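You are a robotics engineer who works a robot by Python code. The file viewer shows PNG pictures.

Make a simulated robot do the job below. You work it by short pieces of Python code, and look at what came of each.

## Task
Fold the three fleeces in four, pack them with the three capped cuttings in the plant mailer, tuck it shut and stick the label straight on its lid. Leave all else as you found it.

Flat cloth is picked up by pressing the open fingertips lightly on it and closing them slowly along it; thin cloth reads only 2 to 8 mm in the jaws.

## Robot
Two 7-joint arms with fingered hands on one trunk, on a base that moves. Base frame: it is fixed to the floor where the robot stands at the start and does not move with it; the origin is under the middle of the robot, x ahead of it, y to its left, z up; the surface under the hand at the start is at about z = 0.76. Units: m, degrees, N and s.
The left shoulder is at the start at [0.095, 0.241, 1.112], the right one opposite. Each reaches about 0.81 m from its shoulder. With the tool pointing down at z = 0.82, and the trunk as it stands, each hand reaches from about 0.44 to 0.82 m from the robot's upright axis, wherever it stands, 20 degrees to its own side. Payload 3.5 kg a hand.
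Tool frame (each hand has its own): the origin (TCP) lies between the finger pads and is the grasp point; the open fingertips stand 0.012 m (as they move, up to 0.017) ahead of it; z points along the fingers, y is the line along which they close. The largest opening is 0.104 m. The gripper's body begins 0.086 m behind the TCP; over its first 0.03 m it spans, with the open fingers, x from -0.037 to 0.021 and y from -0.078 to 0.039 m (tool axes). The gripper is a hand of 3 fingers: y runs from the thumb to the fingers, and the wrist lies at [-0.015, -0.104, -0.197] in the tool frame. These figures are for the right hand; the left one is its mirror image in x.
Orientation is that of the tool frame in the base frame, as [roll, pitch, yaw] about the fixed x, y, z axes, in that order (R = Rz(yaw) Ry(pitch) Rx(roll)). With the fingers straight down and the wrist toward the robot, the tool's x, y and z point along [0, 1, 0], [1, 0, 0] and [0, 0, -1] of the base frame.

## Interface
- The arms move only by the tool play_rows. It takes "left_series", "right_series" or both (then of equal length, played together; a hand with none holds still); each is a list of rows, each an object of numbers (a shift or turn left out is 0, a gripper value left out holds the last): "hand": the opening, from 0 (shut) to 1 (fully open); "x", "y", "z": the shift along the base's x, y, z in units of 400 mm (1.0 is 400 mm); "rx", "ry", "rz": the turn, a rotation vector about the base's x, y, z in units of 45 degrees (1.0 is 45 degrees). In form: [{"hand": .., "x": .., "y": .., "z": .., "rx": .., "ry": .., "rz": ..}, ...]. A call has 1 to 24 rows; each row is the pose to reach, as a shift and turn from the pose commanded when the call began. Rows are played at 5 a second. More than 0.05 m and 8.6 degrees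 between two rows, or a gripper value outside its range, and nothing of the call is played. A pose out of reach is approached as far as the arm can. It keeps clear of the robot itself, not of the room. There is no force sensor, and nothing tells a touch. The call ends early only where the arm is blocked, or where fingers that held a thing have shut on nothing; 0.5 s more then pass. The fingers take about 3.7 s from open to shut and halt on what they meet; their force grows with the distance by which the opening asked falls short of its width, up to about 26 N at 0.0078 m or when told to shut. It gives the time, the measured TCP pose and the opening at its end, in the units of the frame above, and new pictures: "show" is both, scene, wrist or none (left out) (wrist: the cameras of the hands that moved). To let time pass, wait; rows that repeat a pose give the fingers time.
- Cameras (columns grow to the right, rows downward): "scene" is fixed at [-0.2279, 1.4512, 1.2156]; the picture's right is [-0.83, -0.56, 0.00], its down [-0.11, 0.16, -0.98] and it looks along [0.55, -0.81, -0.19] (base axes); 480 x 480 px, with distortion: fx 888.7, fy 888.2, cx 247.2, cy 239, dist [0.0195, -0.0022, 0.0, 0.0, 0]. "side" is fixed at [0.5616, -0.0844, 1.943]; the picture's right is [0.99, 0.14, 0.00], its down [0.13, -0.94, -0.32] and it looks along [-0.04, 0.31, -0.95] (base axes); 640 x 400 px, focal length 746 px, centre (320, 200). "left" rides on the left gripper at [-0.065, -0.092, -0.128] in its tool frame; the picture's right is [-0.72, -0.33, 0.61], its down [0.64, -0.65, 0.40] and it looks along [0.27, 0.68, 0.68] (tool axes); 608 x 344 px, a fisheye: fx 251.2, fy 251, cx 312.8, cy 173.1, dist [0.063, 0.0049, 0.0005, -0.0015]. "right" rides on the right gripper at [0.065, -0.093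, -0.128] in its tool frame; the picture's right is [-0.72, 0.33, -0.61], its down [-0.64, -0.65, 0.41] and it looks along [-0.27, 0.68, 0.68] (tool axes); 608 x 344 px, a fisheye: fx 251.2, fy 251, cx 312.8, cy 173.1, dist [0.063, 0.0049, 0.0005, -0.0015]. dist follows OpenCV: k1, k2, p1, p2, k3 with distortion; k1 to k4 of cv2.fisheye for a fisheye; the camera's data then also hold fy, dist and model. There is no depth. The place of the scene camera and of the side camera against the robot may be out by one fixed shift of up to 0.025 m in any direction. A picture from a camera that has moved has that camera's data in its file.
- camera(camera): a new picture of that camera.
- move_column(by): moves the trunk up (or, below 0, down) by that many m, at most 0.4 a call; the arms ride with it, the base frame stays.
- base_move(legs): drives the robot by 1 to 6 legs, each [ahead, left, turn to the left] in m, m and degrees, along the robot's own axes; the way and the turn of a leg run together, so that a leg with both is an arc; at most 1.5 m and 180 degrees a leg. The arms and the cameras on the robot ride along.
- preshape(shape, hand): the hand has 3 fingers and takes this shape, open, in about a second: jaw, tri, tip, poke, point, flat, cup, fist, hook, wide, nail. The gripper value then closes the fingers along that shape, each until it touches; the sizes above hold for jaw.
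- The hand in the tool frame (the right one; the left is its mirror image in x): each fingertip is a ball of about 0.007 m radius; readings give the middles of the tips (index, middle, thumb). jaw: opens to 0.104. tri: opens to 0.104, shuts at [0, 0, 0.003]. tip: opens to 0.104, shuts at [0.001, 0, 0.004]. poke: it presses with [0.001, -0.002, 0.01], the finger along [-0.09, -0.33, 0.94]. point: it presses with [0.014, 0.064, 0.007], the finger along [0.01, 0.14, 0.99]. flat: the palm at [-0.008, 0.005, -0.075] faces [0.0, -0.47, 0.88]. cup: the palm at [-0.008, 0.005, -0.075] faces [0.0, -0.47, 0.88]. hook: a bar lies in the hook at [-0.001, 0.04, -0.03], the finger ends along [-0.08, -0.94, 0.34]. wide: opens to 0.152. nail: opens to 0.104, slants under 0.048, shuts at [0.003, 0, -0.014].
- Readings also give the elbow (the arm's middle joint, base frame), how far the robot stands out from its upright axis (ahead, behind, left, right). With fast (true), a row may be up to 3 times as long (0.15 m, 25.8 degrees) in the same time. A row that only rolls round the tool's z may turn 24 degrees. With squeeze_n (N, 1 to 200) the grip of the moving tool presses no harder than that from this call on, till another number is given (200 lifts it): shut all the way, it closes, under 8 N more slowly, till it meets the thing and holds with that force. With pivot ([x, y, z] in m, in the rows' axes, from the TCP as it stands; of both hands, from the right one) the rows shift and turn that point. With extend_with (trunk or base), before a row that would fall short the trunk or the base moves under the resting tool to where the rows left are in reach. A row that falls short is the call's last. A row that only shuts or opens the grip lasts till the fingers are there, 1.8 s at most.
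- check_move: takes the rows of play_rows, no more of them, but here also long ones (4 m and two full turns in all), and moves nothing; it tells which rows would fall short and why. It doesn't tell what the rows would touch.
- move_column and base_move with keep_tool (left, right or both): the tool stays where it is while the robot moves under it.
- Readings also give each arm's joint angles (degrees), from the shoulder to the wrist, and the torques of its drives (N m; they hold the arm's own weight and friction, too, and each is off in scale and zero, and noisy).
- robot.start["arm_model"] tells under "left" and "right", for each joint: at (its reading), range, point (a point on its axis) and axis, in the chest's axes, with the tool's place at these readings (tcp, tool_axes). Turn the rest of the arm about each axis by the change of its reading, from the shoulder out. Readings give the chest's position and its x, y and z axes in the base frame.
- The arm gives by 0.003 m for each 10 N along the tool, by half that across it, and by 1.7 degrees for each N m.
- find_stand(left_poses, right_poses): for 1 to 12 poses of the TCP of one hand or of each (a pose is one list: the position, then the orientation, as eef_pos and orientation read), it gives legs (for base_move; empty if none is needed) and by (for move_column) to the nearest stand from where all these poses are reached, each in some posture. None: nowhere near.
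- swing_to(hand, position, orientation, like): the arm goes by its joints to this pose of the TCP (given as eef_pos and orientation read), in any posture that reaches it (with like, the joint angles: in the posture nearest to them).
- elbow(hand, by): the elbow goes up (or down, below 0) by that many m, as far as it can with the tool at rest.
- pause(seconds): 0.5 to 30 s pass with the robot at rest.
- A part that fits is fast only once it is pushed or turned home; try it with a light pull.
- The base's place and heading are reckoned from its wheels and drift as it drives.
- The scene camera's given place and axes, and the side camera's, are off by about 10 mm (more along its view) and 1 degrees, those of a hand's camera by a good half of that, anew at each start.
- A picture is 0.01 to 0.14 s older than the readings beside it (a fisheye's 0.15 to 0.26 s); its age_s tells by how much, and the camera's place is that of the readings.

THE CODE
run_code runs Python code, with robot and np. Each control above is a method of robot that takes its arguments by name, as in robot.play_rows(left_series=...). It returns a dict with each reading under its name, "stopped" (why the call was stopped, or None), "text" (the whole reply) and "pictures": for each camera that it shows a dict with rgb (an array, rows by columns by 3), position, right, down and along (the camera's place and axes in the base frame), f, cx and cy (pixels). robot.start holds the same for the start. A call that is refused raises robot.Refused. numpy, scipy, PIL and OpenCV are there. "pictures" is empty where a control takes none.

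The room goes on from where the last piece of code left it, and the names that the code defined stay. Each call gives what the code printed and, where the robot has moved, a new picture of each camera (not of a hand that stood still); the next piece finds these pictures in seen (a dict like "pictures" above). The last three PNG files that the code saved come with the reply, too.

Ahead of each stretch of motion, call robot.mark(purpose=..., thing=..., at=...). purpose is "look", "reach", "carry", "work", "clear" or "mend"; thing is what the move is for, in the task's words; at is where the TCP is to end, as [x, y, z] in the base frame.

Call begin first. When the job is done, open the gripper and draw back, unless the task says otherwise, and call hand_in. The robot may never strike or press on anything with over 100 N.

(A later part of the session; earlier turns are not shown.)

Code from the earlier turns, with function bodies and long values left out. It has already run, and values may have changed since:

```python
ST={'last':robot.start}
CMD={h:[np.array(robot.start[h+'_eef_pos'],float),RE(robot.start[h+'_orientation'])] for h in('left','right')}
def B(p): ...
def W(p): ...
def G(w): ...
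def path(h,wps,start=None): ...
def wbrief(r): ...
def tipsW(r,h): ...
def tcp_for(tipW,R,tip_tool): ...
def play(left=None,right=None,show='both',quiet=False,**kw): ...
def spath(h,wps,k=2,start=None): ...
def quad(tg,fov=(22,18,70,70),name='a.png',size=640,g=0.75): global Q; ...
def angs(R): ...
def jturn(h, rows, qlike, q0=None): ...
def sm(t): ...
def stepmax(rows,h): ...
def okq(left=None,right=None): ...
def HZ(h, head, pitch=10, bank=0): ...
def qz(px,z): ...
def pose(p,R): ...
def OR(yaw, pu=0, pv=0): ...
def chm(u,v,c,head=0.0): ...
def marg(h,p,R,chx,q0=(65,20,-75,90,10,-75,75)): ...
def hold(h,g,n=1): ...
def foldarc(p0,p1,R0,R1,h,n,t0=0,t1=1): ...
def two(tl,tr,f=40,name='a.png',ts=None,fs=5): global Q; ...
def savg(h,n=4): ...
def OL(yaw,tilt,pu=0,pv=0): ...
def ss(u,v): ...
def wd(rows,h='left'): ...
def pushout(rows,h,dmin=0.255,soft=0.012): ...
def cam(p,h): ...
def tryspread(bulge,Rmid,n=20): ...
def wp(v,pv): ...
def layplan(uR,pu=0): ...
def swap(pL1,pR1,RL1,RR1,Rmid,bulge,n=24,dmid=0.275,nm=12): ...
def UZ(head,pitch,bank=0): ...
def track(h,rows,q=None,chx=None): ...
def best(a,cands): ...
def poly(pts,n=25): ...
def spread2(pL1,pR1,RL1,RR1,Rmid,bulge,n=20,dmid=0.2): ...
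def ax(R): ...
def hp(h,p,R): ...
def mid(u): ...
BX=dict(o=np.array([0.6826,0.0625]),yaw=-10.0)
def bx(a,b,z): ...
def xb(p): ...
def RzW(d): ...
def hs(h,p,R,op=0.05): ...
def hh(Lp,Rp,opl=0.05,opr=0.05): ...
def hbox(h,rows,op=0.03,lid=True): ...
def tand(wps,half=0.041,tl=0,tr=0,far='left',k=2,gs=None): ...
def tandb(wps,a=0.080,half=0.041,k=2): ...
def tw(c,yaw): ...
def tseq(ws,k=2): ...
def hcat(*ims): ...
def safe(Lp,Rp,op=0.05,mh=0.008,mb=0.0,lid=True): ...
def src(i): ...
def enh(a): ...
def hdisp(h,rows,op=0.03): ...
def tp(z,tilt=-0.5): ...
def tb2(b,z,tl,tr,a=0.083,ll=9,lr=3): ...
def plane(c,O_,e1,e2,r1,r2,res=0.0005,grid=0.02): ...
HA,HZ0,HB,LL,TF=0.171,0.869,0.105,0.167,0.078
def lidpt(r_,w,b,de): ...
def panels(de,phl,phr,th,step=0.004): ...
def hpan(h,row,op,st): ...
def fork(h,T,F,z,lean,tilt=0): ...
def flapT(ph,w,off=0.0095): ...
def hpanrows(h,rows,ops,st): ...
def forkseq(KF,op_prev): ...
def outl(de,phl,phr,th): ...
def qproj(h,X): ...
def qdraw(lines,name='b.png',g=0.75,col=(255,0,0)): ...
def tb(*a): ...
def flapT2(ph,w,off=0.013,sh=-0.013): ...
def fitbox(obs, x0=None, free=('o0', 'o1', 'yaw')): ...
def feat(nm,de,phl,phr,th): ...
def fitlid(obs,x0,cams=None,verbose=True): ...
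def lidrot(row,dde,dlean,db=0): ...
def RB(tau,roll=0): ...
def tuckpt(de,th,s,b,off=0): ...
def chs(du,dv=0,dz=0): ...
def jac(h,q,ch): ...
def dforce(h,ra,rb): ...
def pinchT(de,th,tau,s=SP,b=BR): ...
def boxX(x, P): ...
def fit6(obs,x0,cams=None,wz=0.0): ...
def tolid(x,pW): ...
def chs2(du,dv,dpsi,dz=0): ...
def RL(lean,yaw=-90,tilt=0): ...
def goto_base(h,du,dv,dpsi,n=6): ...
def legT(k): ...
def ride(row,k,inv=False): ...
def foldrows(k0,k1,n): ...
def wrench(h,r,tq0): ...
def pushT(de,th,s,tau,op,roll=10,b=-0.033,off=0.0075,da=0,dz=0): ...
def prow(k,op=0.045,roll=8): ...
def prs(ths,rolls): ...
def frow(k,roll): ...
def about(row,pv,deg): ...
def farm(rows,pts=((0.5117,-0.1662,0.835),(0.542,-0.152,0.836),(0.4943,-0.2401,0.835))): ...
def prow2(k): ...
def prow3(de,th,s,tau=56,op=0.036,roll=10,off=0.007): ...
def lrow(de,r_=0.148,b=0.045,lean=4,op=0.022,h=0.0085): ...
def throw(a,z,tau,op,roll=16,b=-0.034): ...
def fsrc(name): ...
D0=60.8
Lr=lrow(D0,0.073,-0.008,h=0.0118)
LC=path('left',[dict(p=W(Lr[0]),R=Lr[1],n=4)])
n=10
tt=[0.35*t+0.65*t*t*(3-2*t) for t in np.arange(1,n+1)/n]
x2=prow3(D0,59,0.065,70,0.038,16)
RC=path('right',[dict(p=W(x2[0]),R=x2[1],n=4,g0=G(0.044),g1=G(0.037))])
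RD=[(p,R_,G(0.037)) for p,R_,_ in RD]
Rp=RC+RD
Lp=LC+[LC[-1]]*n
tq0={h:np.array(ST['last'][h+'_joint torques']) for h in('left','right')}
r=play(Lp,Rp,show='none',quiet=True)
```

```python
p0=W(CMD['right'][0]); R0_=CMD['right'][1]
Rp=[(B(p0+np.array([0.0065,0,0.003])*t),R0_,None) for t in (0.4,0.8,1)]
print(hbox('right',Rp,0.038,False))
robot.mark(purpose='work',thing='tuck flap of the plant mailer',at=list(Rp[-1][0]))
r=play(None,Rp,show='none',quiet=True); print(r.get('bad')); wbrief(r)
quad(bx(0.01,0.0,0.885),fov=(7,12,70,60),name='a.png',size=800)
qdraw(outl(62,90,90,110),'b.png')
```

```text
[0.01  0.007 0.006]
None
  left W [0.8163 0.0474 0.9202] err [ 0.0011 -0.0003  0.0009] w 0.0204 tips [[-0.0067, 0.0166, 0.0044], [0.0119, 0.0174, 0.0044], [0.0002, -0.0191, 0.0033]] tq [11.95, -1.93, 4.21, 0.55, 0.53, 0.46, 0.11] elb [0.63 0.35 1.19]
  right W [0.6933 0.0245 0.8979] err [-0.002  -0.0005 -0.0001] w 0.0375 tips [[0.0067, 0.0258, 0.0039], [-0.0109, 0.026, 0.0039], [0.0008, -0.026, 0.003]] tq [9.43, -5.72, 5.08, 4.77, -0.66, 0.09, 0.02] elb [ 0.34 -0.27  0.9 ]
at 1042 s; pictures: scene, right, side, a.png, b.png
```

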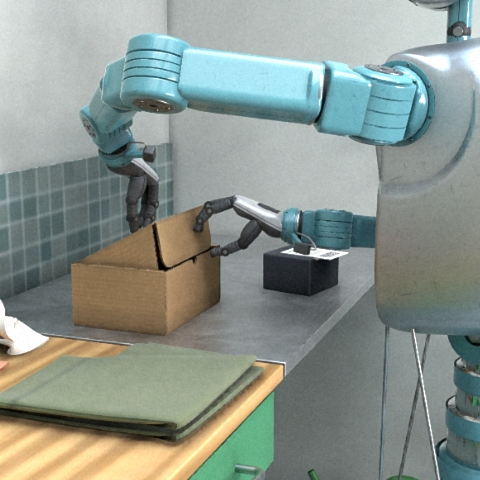

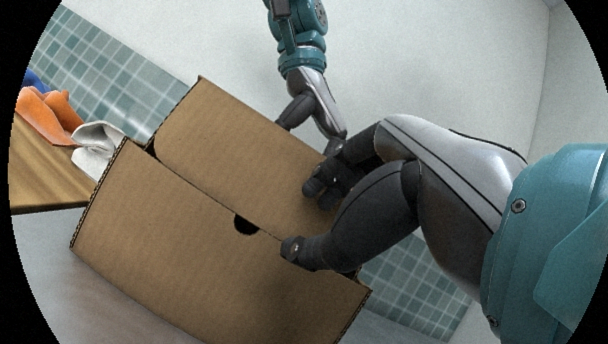

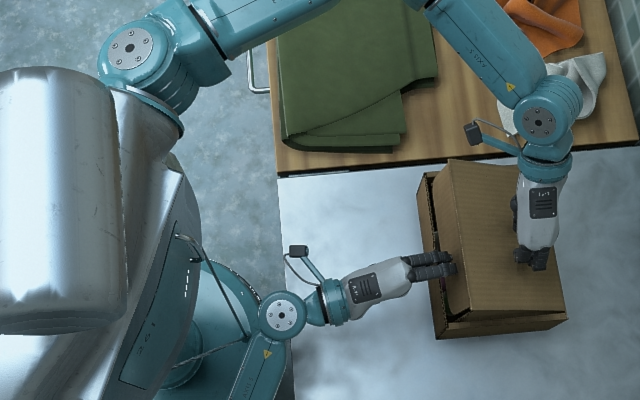

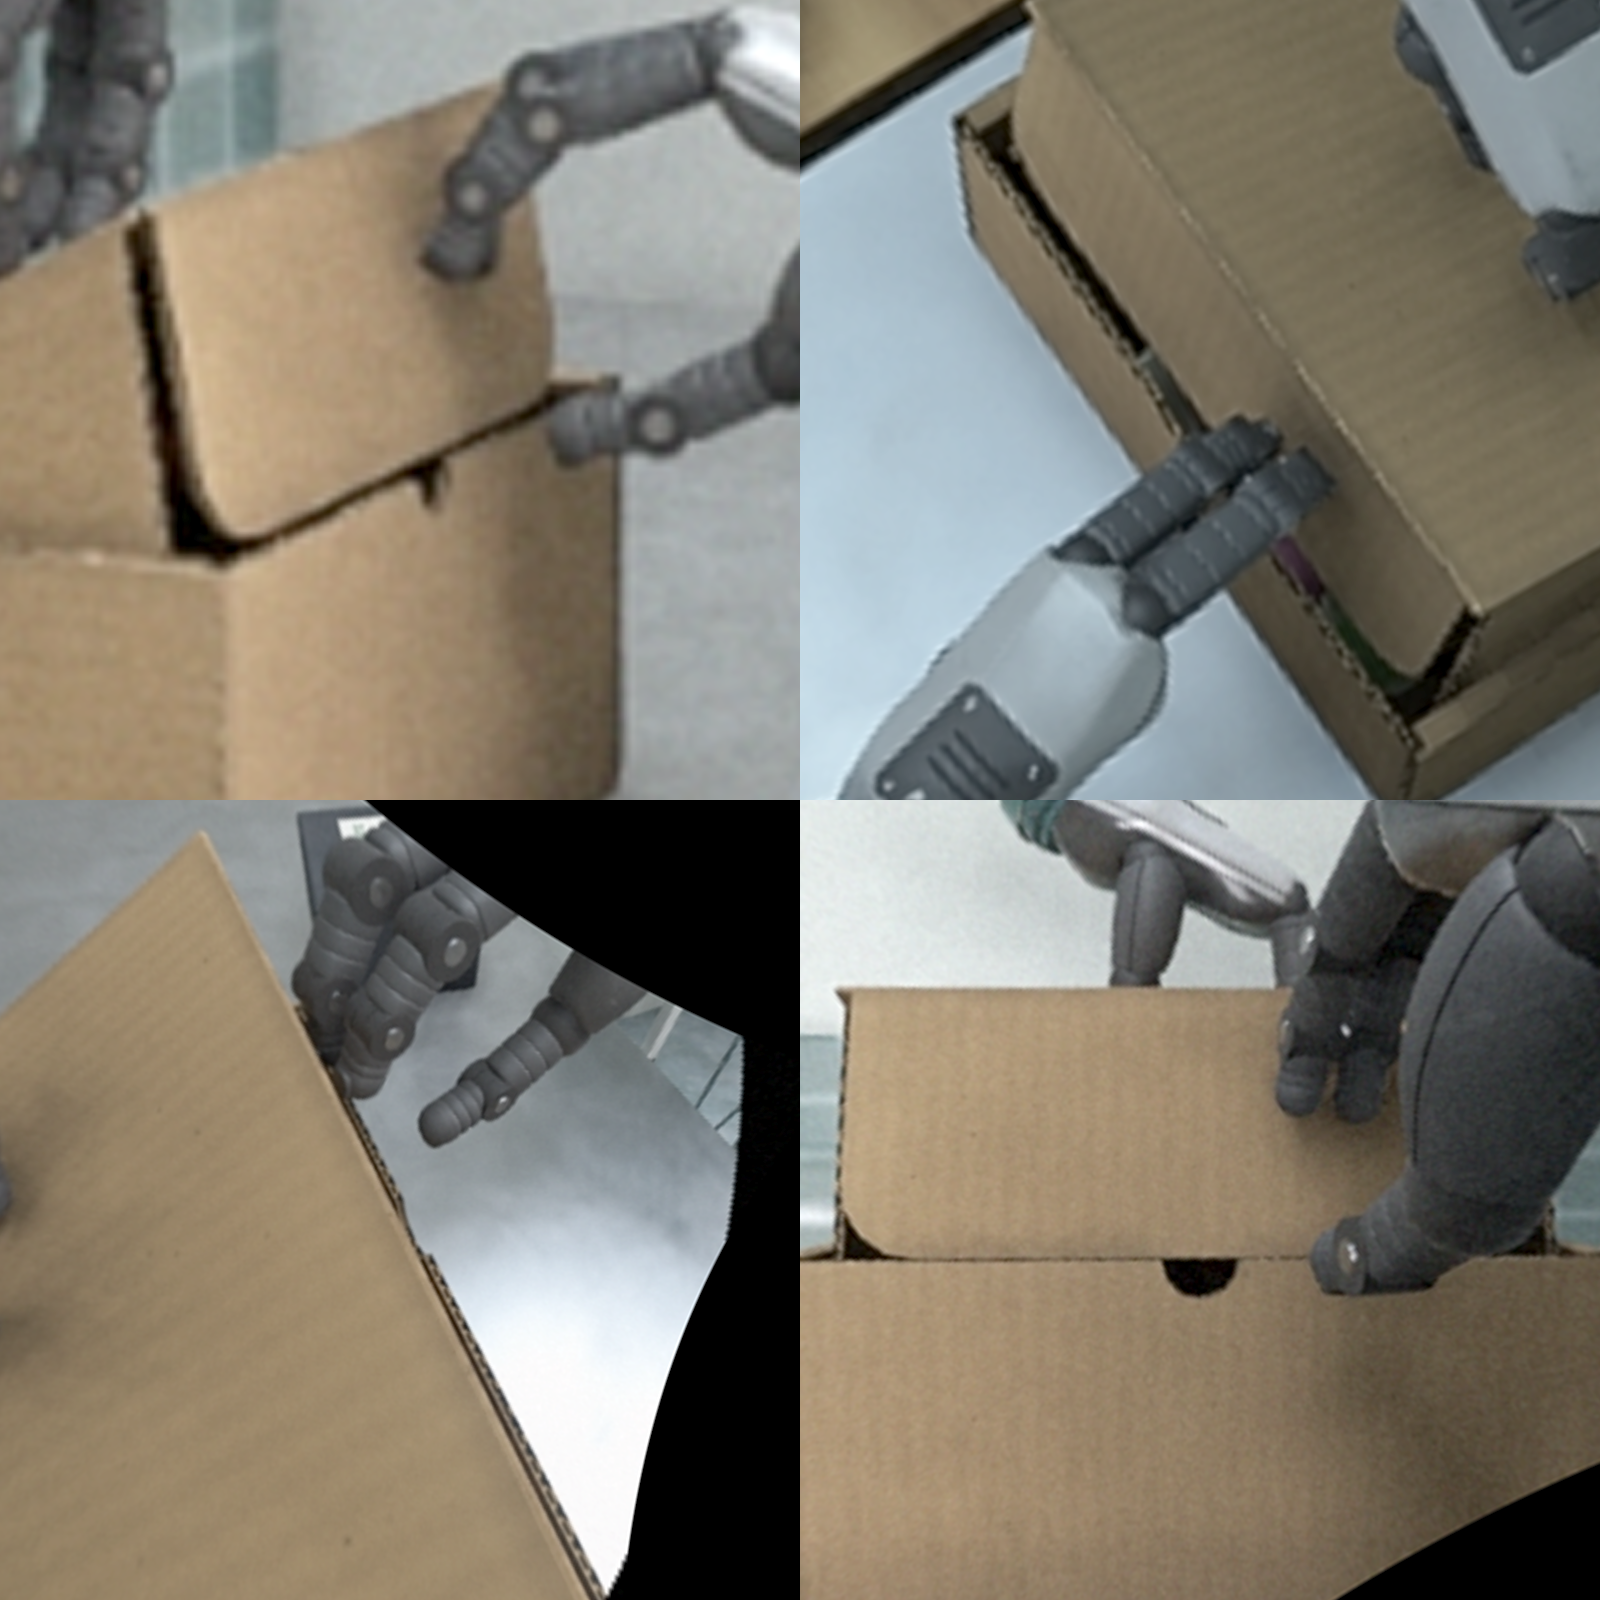

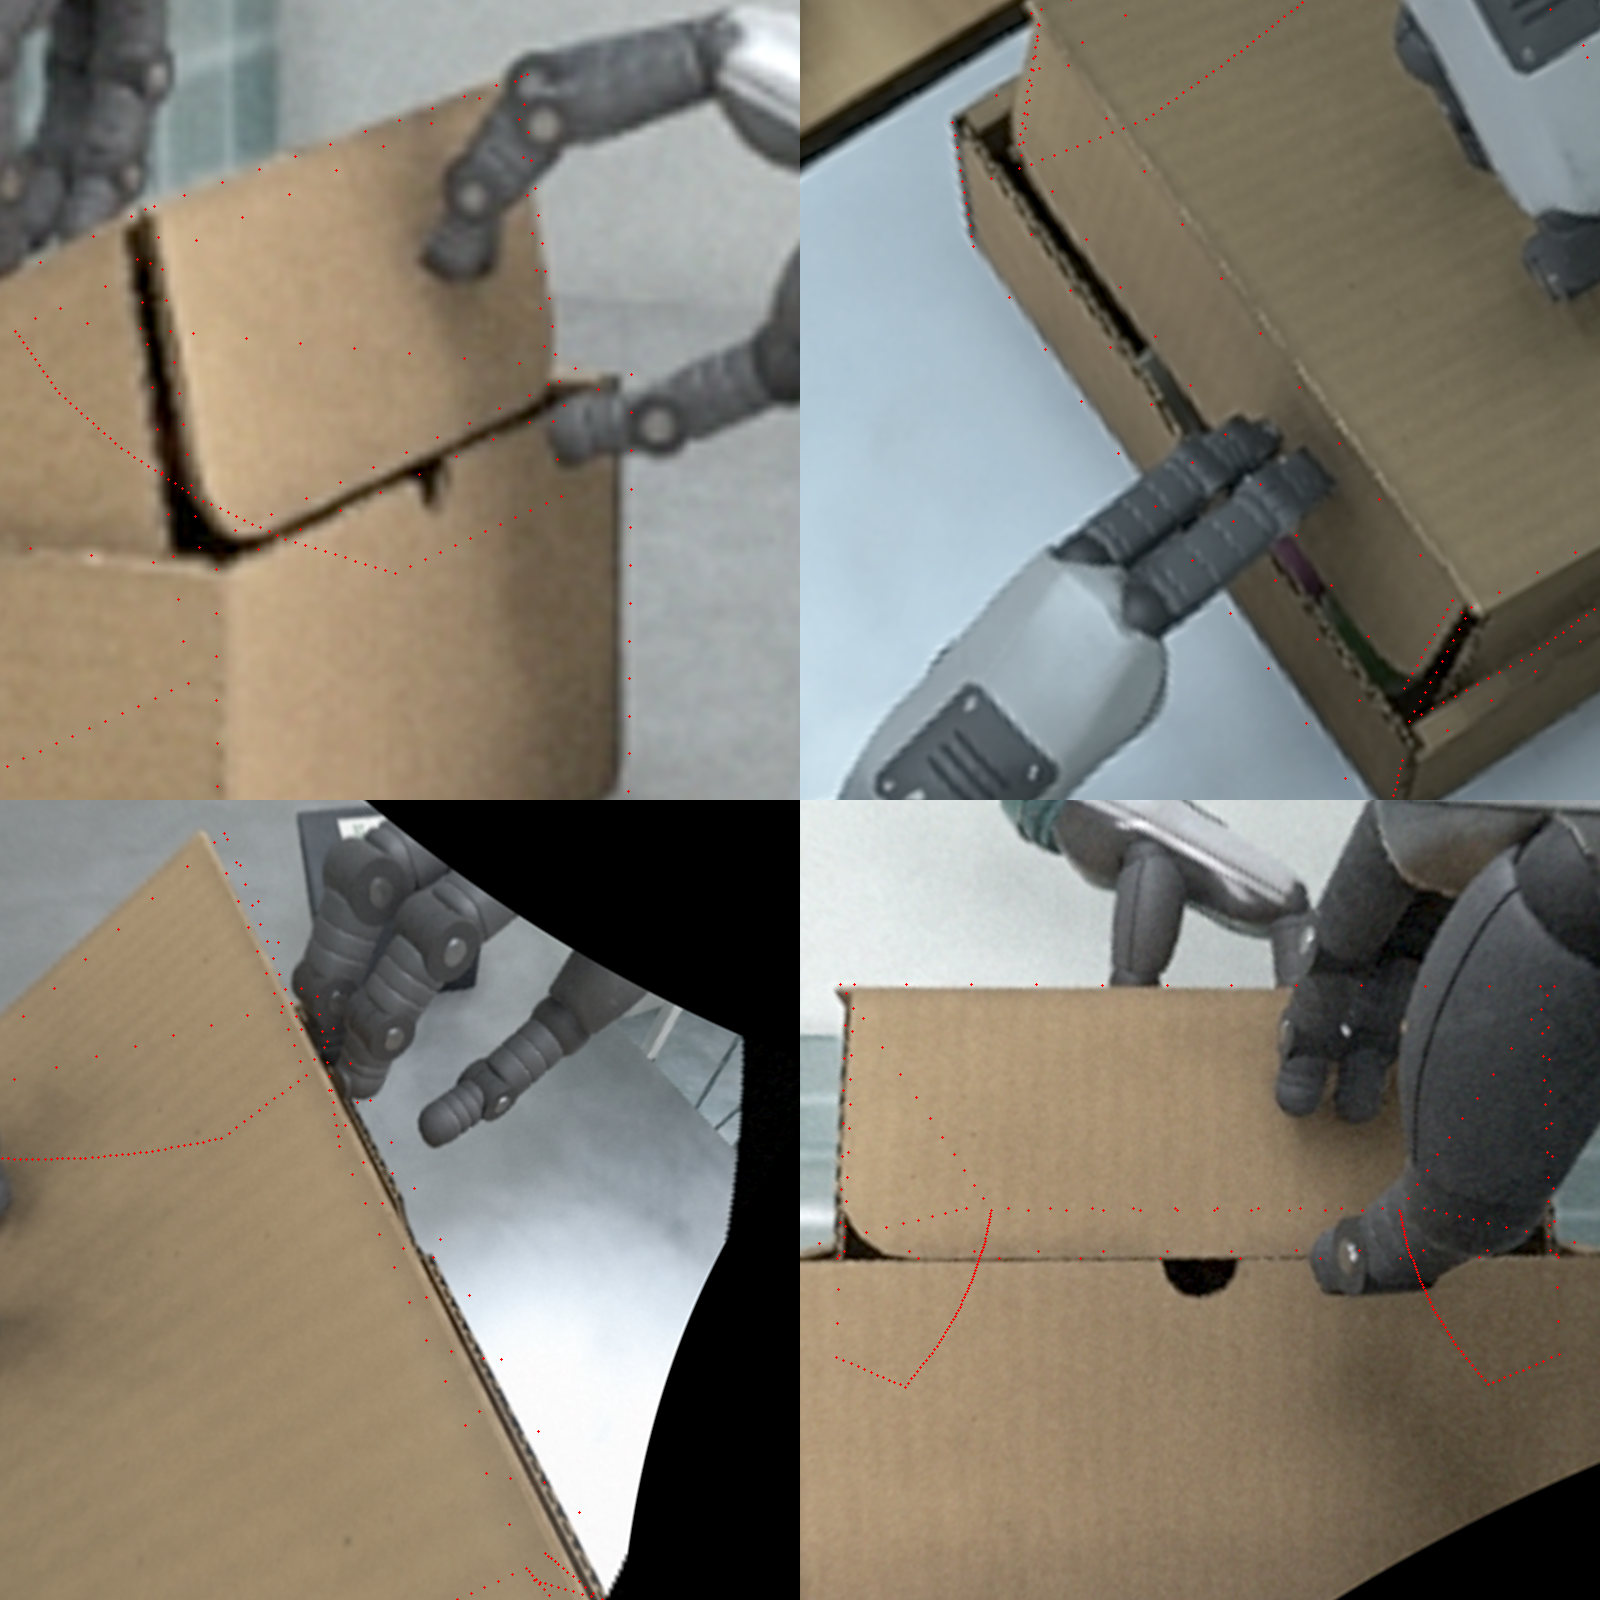

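```python
obs=[('FLt',(227,571)),('FRt',(619,379)),('CL',(141,211)),('E',(330,507)),('E',(480,432)),
('FLt',(953,121)),('FLb',(968,236)),('FRt',(1417,752)),('CL',(1029,5)),('CR',(1483,618)),('E',(1085,245)),('E',(1350,615)),
('CR',(203,830)),('CL',(836,990))]
x0=np.array([0.699,0.058,-0.8,62,90,90,110,0.0,0,0.])
for cs in(('scene','side'),None): xf=fit6(obs,x0,cs,wz=3)
for h in('right','left'):
    for t_ in tipsW(ST['last'],h): print(h,tolid(xf,t_))
print(wrench('right',r,tq0['right']),wrench('left',r,tq0['left']))
print(fsrc('tipsW'),fsrc('tcp_for'),fsrc('OL'),fsrc('O'),fsrc('path'),fsrc('spath'))
```

```text
('scene', 'side') o [0.7    0.0592] yaw -0.4 de 62.6 ph 90 90 th 107.3 z -0.0002 roll 0.2 pitch 0.0 rms 1.58 corner z [np.float64(0.0), np.float64(-0.001), np.float64(0.0), np.float64(-0.001)]
None o [0.7001 0.0588] yaw -0.2 de 62.2 ph 90 90 th 106.9 z -0.0002 roll 0.1 pitch 0.0 rms 1.7 corner z [np.float64(-0.0), np.float64(-0.0), np.float64(-0.0), np.float64(-0.0)]
right {'box': array([ 0.0102, -0.0272,  0.9179]), 'r': np.float64(0.165), 'w': np.float64(0.0318), 's': np.float64(0.031), 'off': np.float64(0.0073)}
right {'box': array([ 0.013 , -0.0445,  0.9159]), 'r': np.float64(0.1616), 'w': np.float64(0.0322), 's': np.float64(0.0324), 'off': np.float64(0.0042)}
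right {'box': array([-0.0194, -0.0324,  0.8753]), 'r': np.float64(0.1713), 'w': np.float64(0.0833), 's': np.float64(0.0784), 'off': np.float64(0.0283)}
left {'box': array([ 0.1095, -0.0273,  0.9158]), 'r': np.float64(0.0762), 'w': np.float64(-0.0127), 's': np.float64(0.0142), 'off': np.float64(-0.0906)}
left {'box': array([ 0.128 , -0.0284,  0.9171]), 'r': np.float64(0.0605), 'w': np.float64(-0.0225), 's': np.float64(0.0093), 'off': np.float64(-0.1085)}
left {'box': array([0.1169, 0.0083, 0.917 ]), 'r': np.float64(0.0702), 'w': np.float64(-0.0173), 's': np.float64(0.0116), 'off': np.float64(-0.0976)}
(array([3.62, 2.  , 0.66]), array([ 0.64, -1.3 ,  0.62, -0.15, -0.17,  0.21,  0.02])) (array([-1.91,  0.68, -0.19]), array([-0.37, -0.07, -0.65,  0.72,  0.12,  0.42,  0.05]))
code22: def tipsW(r,h):
    return W(np.array(r[h+'_eef_pos'])+RE(r[h+'_orientation']).apply(np.array(r[h+'_fingertips'])))
 code34: def tcp_for(tipW,R,tip_tool): return np.array(tipW)-FR['R'].inv().apply(R.apply(tip_tool))
 code111: def OL(yaw,tilt,pu=0,pv=0): return FR['R']*Rot.from_euler('x',pv,degrees=True)*Rot.from_euler('y',-pu,degrees=True)*FR['R'].inv()*O(yaw,tilt)
 code19: def O(yaw=0,tilt=0,roll=0):
    # work-frame orientation: yaw of thumb->fingers line, tilt>0 points the fingers forward, roll about that line
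    return FR['R']*Rz(yaw)*Rot.from_euler('y',-tilt,degrees=True)*Rot.from_euler('x',roll,degrees=True)*DOWN
 code19: def path(h,wps,start=None):
    p,R=CMD[h] if start is None else start[:2]; out=[]
    for w in wps:
        w=dict(w); p1=B(w.pop('p')) if 'p' in w else p; R1=w.pop('R',R)
        out+=seg(p,R,p1,R1,**w); p,R=p1,R1
    return out
 code70: def spath(h,wps,k=2,start=None):
    for w in wps: w.setdefault('ease',False)
    st=CMD[h] if start is None else start
    return smooth(path(h,wps,start=st),st,k)
at 1042 s; pictures: none, as the robot has not moved
```

```python
BX['o']=np.array([0.7001,0.0588]); BX['yaw']=-0.3
def lcon(de,r_,w=-0.0127,b=-0.027,R_=None,tip=(-0.006,0.0172,0.0042)):
    R_=CMD['left'][1] if R_ is None else R_
    return (B(tcp_for(bx(*lidpt(r_,w,b,de)),R_,np.array(tip))),R_,None)
print(W(lcon(62.2,0.076)[0]),W(CMD['left'][0]))
des=[63,64.5,66.5,69,72,75.5,79,82.5,85.5,87.8,89.2,89.8]
rs=np.interp(des,[62.2,69,80,90],[0.076,0.105,0.128,0.132]); ws=np.interp(des,[62,90],[-0.0118,-0.011])
Lp=[lcon(d,r_,w) for d,r_,w in zip(des,rs,ws)]
# right: keep the same place relative to the tuck (direction 170-175 deg), sliding up a little
pR=W(CMD['right'][0]); R0_=CMD['right'][1]
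ref=tuckpt(62.2,107,0.032,0)
Rp=[]
for d in des[:4]:
    ps=np.interp(d,[62.2,69],[169.2,174.5]); s_=np.interp(d,[62.2,69],[0.032,0.026])
    q=tuckpt(d,ps-d,s_,0); print(d,q.round(4),tuckpt(d,ps-d,TF,0).round(4)); Rp.append((B(pR+q-ref),R0_,None))
Rw=spath('right',[dict(p=W(Rp[-1][0])+[-0.018,-0.004,0.004],n=2),dict(p=W(Rp[-1][0])+[-0.035,-0.03,0.035],R=RB(62,16),n=6)],1,start=Rp[-1])
Rp+=Rw
print(okq(Lp,Rp),stepmax(Lp,'left'),stepmax(Rp,'right'),hh(Lp,Rp,0.021,0.038).round(3),hbox('right',Rp,0.038,False),farm(Rp).min())
print([W(x[0]).round(4) for x in Lp[-2:]])
```

```text
[0.8157 0.0483 0.9203] [0.8153 0.0479 0.9193]
63 [0.0167 0.     0.914 ] [0.0084 0.     0.868 ]
64.5 [0.0156 0.     0.9113] [0.0081 0.     0.8639]
66.5 [0.0142 0.     0.9076] [0.0077 0.     0.8582]
69 [0.0126 0.     0.903 ] [0.0076 0.     0.8512]
(True, '') (0.0, np.float64(0.012)) (1.4, np.float64(0.009)) [0.065 0.06  0.053 0.044 0.044 0.04  0.034 0.031 0.03  0.033 0.038 0.042] [0.009 0.01  0.012 0.013 0.022 0.03  0.034 0.036 0.039 0.043 0.047 0.051] 0.124
[array([0.7455, 0.0487, 0.8865]), array([0.7452, 0.0487, 0.8851])]
at 1042 s; pictures: scene, side
```

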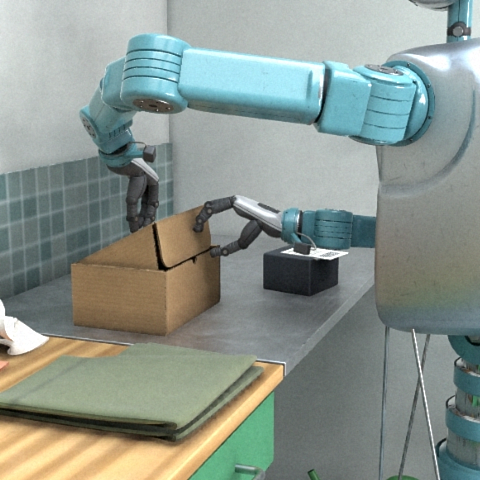

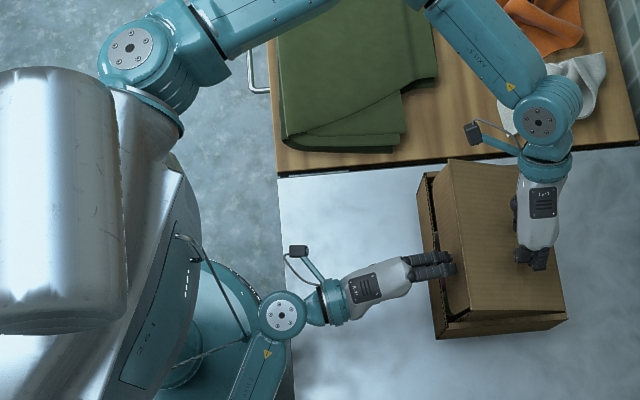

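```python
R1_=[(B(pR),R0_,None)]+Rp[:2]+[((Rp[2][0]+Rp[3][0])/2,R0_,None)]
L1_=Lp[:4]
tq1={h:np.array(ST['last'][h+'_joint torques']) for h in('left','right')}
robot.mark(purpose='work',thing='lid of the plant mailer',at=list(L1_[-1][0]))
r=play(L1_,R1_,show='none',quiet=True); print(r.get('bad')); wbrief(r)
print(wrench('right',r,tq0['right']),wrench('left',r,tq0['left']))
quad(bx(0.04,0.0,0.88),fov=(11,16,90,70),name='a.png',size=700)
qdraw(outl(68.5,90,90,106),'a.png')
```

```text
None
  left W [0.7845 0.0472 0.9234] err [ 0.0016 -0.0009  0.0013] w 0.0205 tips [[-0.006, 0.0178, 0.0042], [0.0119, 0.0174, 0.0044], [0.0002, -0.0191, 0.0033]] tq [9.56, -2.49, 3.61, 1.08, 0.5, 0.73, 0.08] elb [0.62 0.36 1.2 ]
  right W [0.6897 0.0249 0.8876] err [-0.0018 -0.     -0.0002] w 0.0373 tips [[0.0067, 0.0258, 0.0039], [-0.0109, 0.026, 0.0039], [0.0008, -0.026, 0.003]] tq [9.5, -5.16, 5.63, 5.12, -0.87, -0.13, 0.07] elb [ 0.33 -0.27  0.9 ]
(array([1.98, 0.18, 1.67]), array([ 0.71, -0.74,  1.17,  0.2 , -0.38, -0.01,  0.07])) (array([-2.51, -0.56, -4.33]), array([-2.76, -0.63, -1.25,  1.25,  0.09,  0.69,  0.02]))
at 1043 s; pictures: scene, right, left, side, a.png
```

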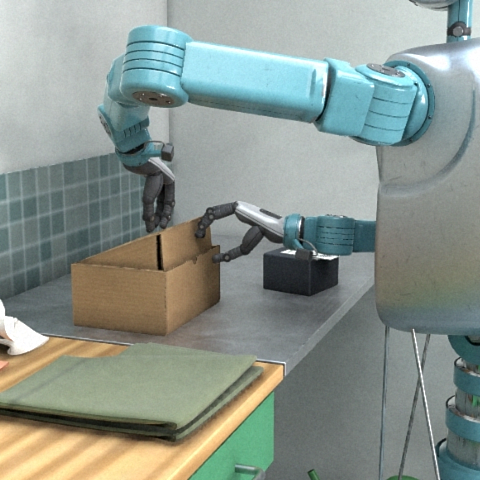

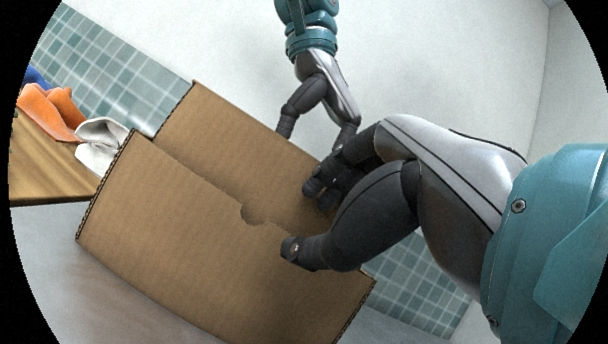

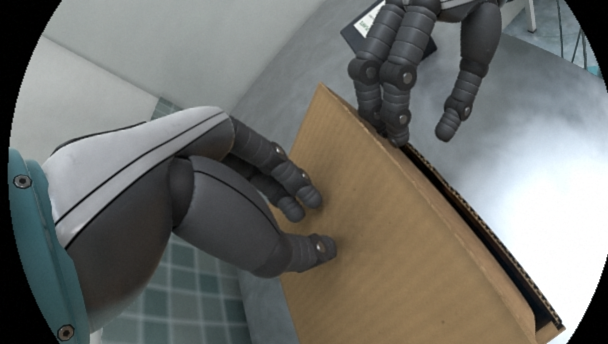

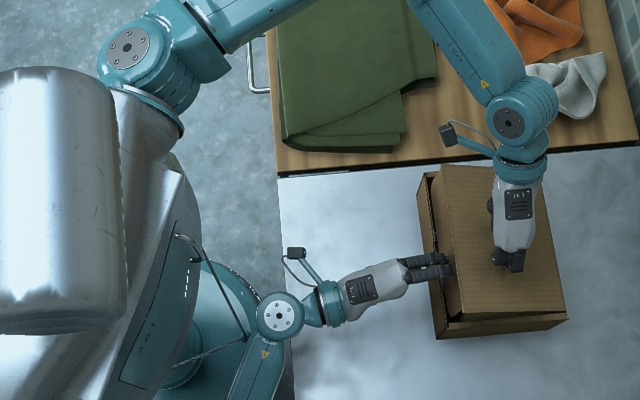

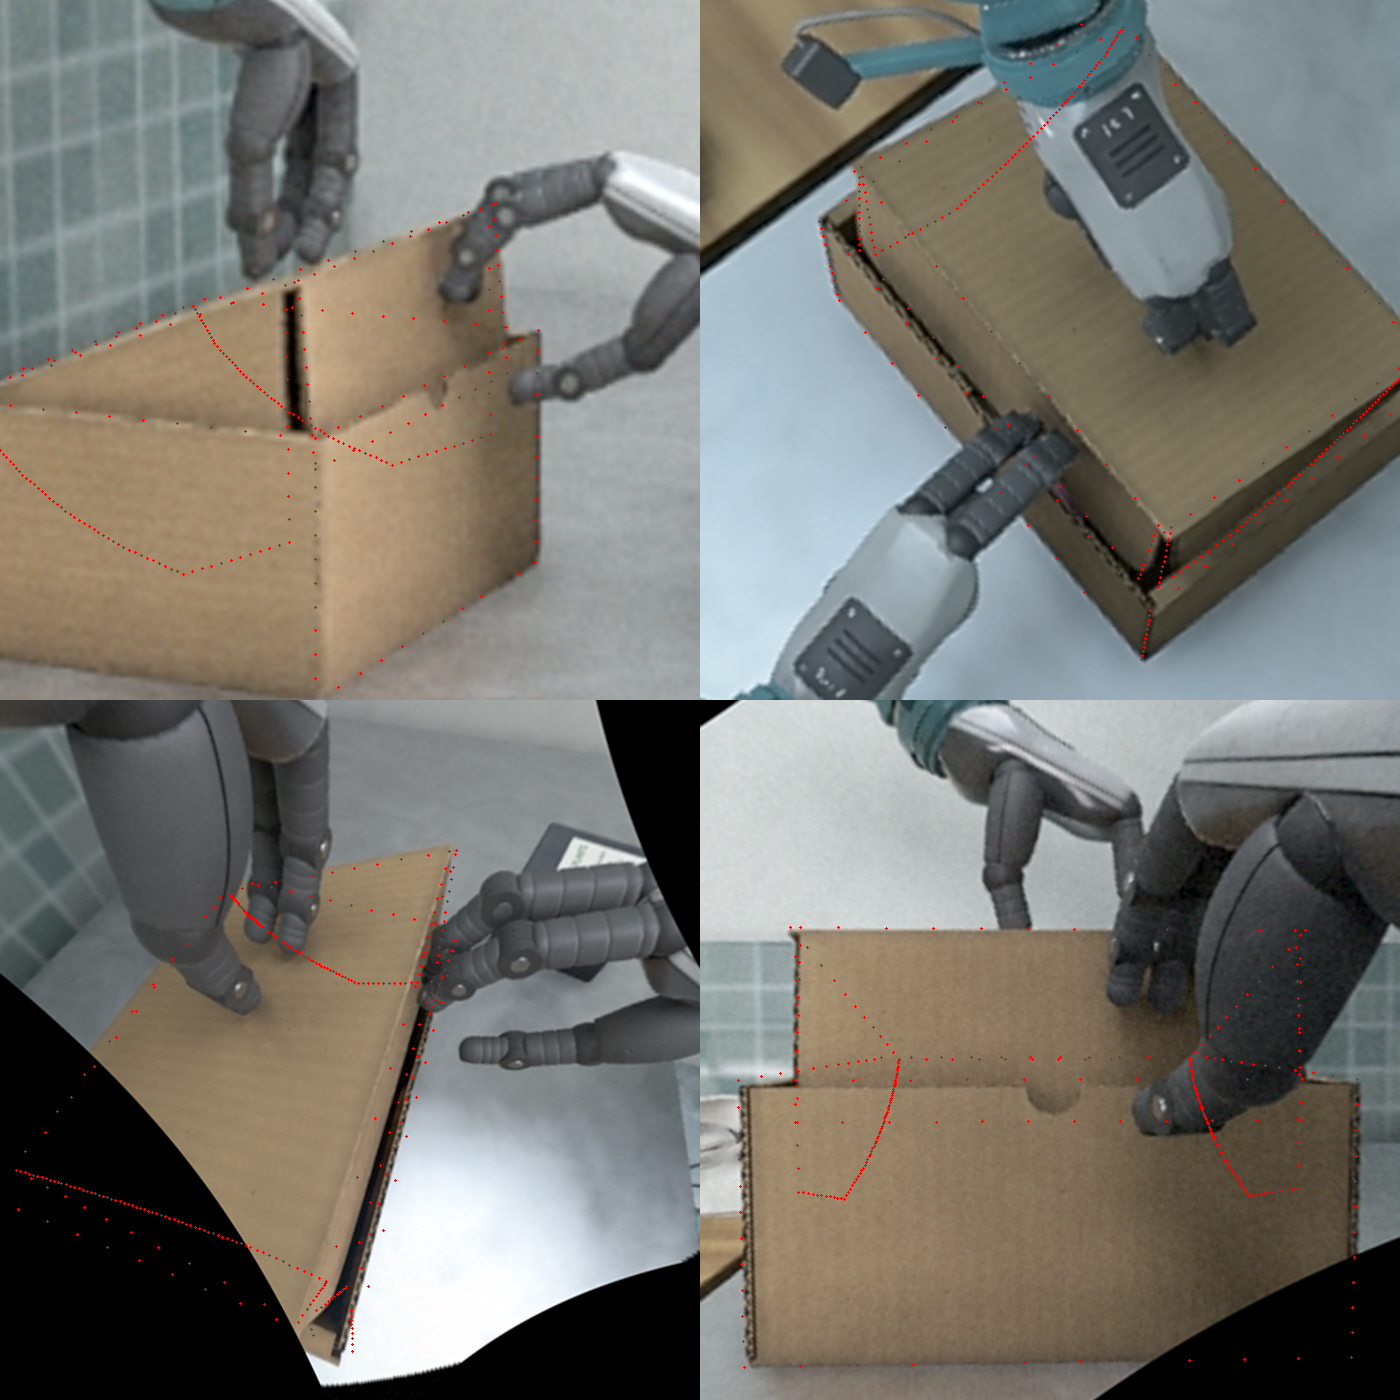

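```python
des=[70,72,75,78.5,82,85,87.5,89,89.8]
rs=np.interp(des,[69,82,90],[0.105,0.118,0.120]); ws=np.interp(des,[62,90],[-0.0118,-0.011])
Lp=[lcon(d,r_,w) for d,r_,w in zip(des,rs,ws)]
pR=W(CMD['right'][0])
Rp=spath('right',[dict(p=pR+[-0.02,-0.004,0.002],n=2),dict(p=pR+[-0.036,-0.03,0.03],R=RB(64,16),n=6)],1); Rp.append(Rp[-1])
print(okq(Lp,Rp),hh(Lp,Rp,0.021,0.038).round(3),hbox('right',Rp,0.038,False),farm(Rp).min())
assert okq(Lp,Rp)[0]
robot.mark(purpose='work',thing='lid of the plant mailer',at=list(Lp[-1][0]))
r=play(Lp,Rp,show='none',quiet=True); print(r.get('bad')); wbrief(r)
print(wrench('left',r,tq0['left']))
quad(bx(0.05,0.0,0.86),fov=(11,16,100,70),name='a.png',size=800)
qdraw(outl(90,90,90,90)[:1]+outl(90,90,90,90)[-1:],'b.png')
```

```text
(True, '') [0.051 0.054 0.052 0.05  0.045 0.046 0.05  0.055 0.055] [0.023 0.031 0.035 0.037 0.039 0.042 0.046 0.049 0.049] 0.126
None
  left W [0.7569 0.0482 0.884 ] err [-0.0001 -0.0004 -0.001 ] w 0.024 tips [[-0.006, 0.0178, 0.0042], [0.0119, 0.0174, 0.0044], [-0.0003, -0.019, 0.0019]] tq [12.17, -1.33, 5.46, -0.66, 0.21, -0.45, -0.02] elb [0.62 0.37 1.19]
  right W [ 0.6548 -0.0053  0.9179] err [-0.0007 -0.      0.0001] w 0.0389 tips [[0.0067, 0.0258, 0.0039], [-0.011, 0.0254, 0.0038], [0.0005, -0.0271, 0.0023]] tq [7.35, -3.86, 3.73, 4.89, -0.46, -0.15, 0.03] elb [ 0.3  -0.32  0.89]
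(array([ 2.21, -1.15, -0.94]), array([-0.15,  0.53,  0.6 , -0.49, -0.2 , -0.49, -0.08]))
at 1046 s; pictures: scene, right, left, side, a.png, b.png
```

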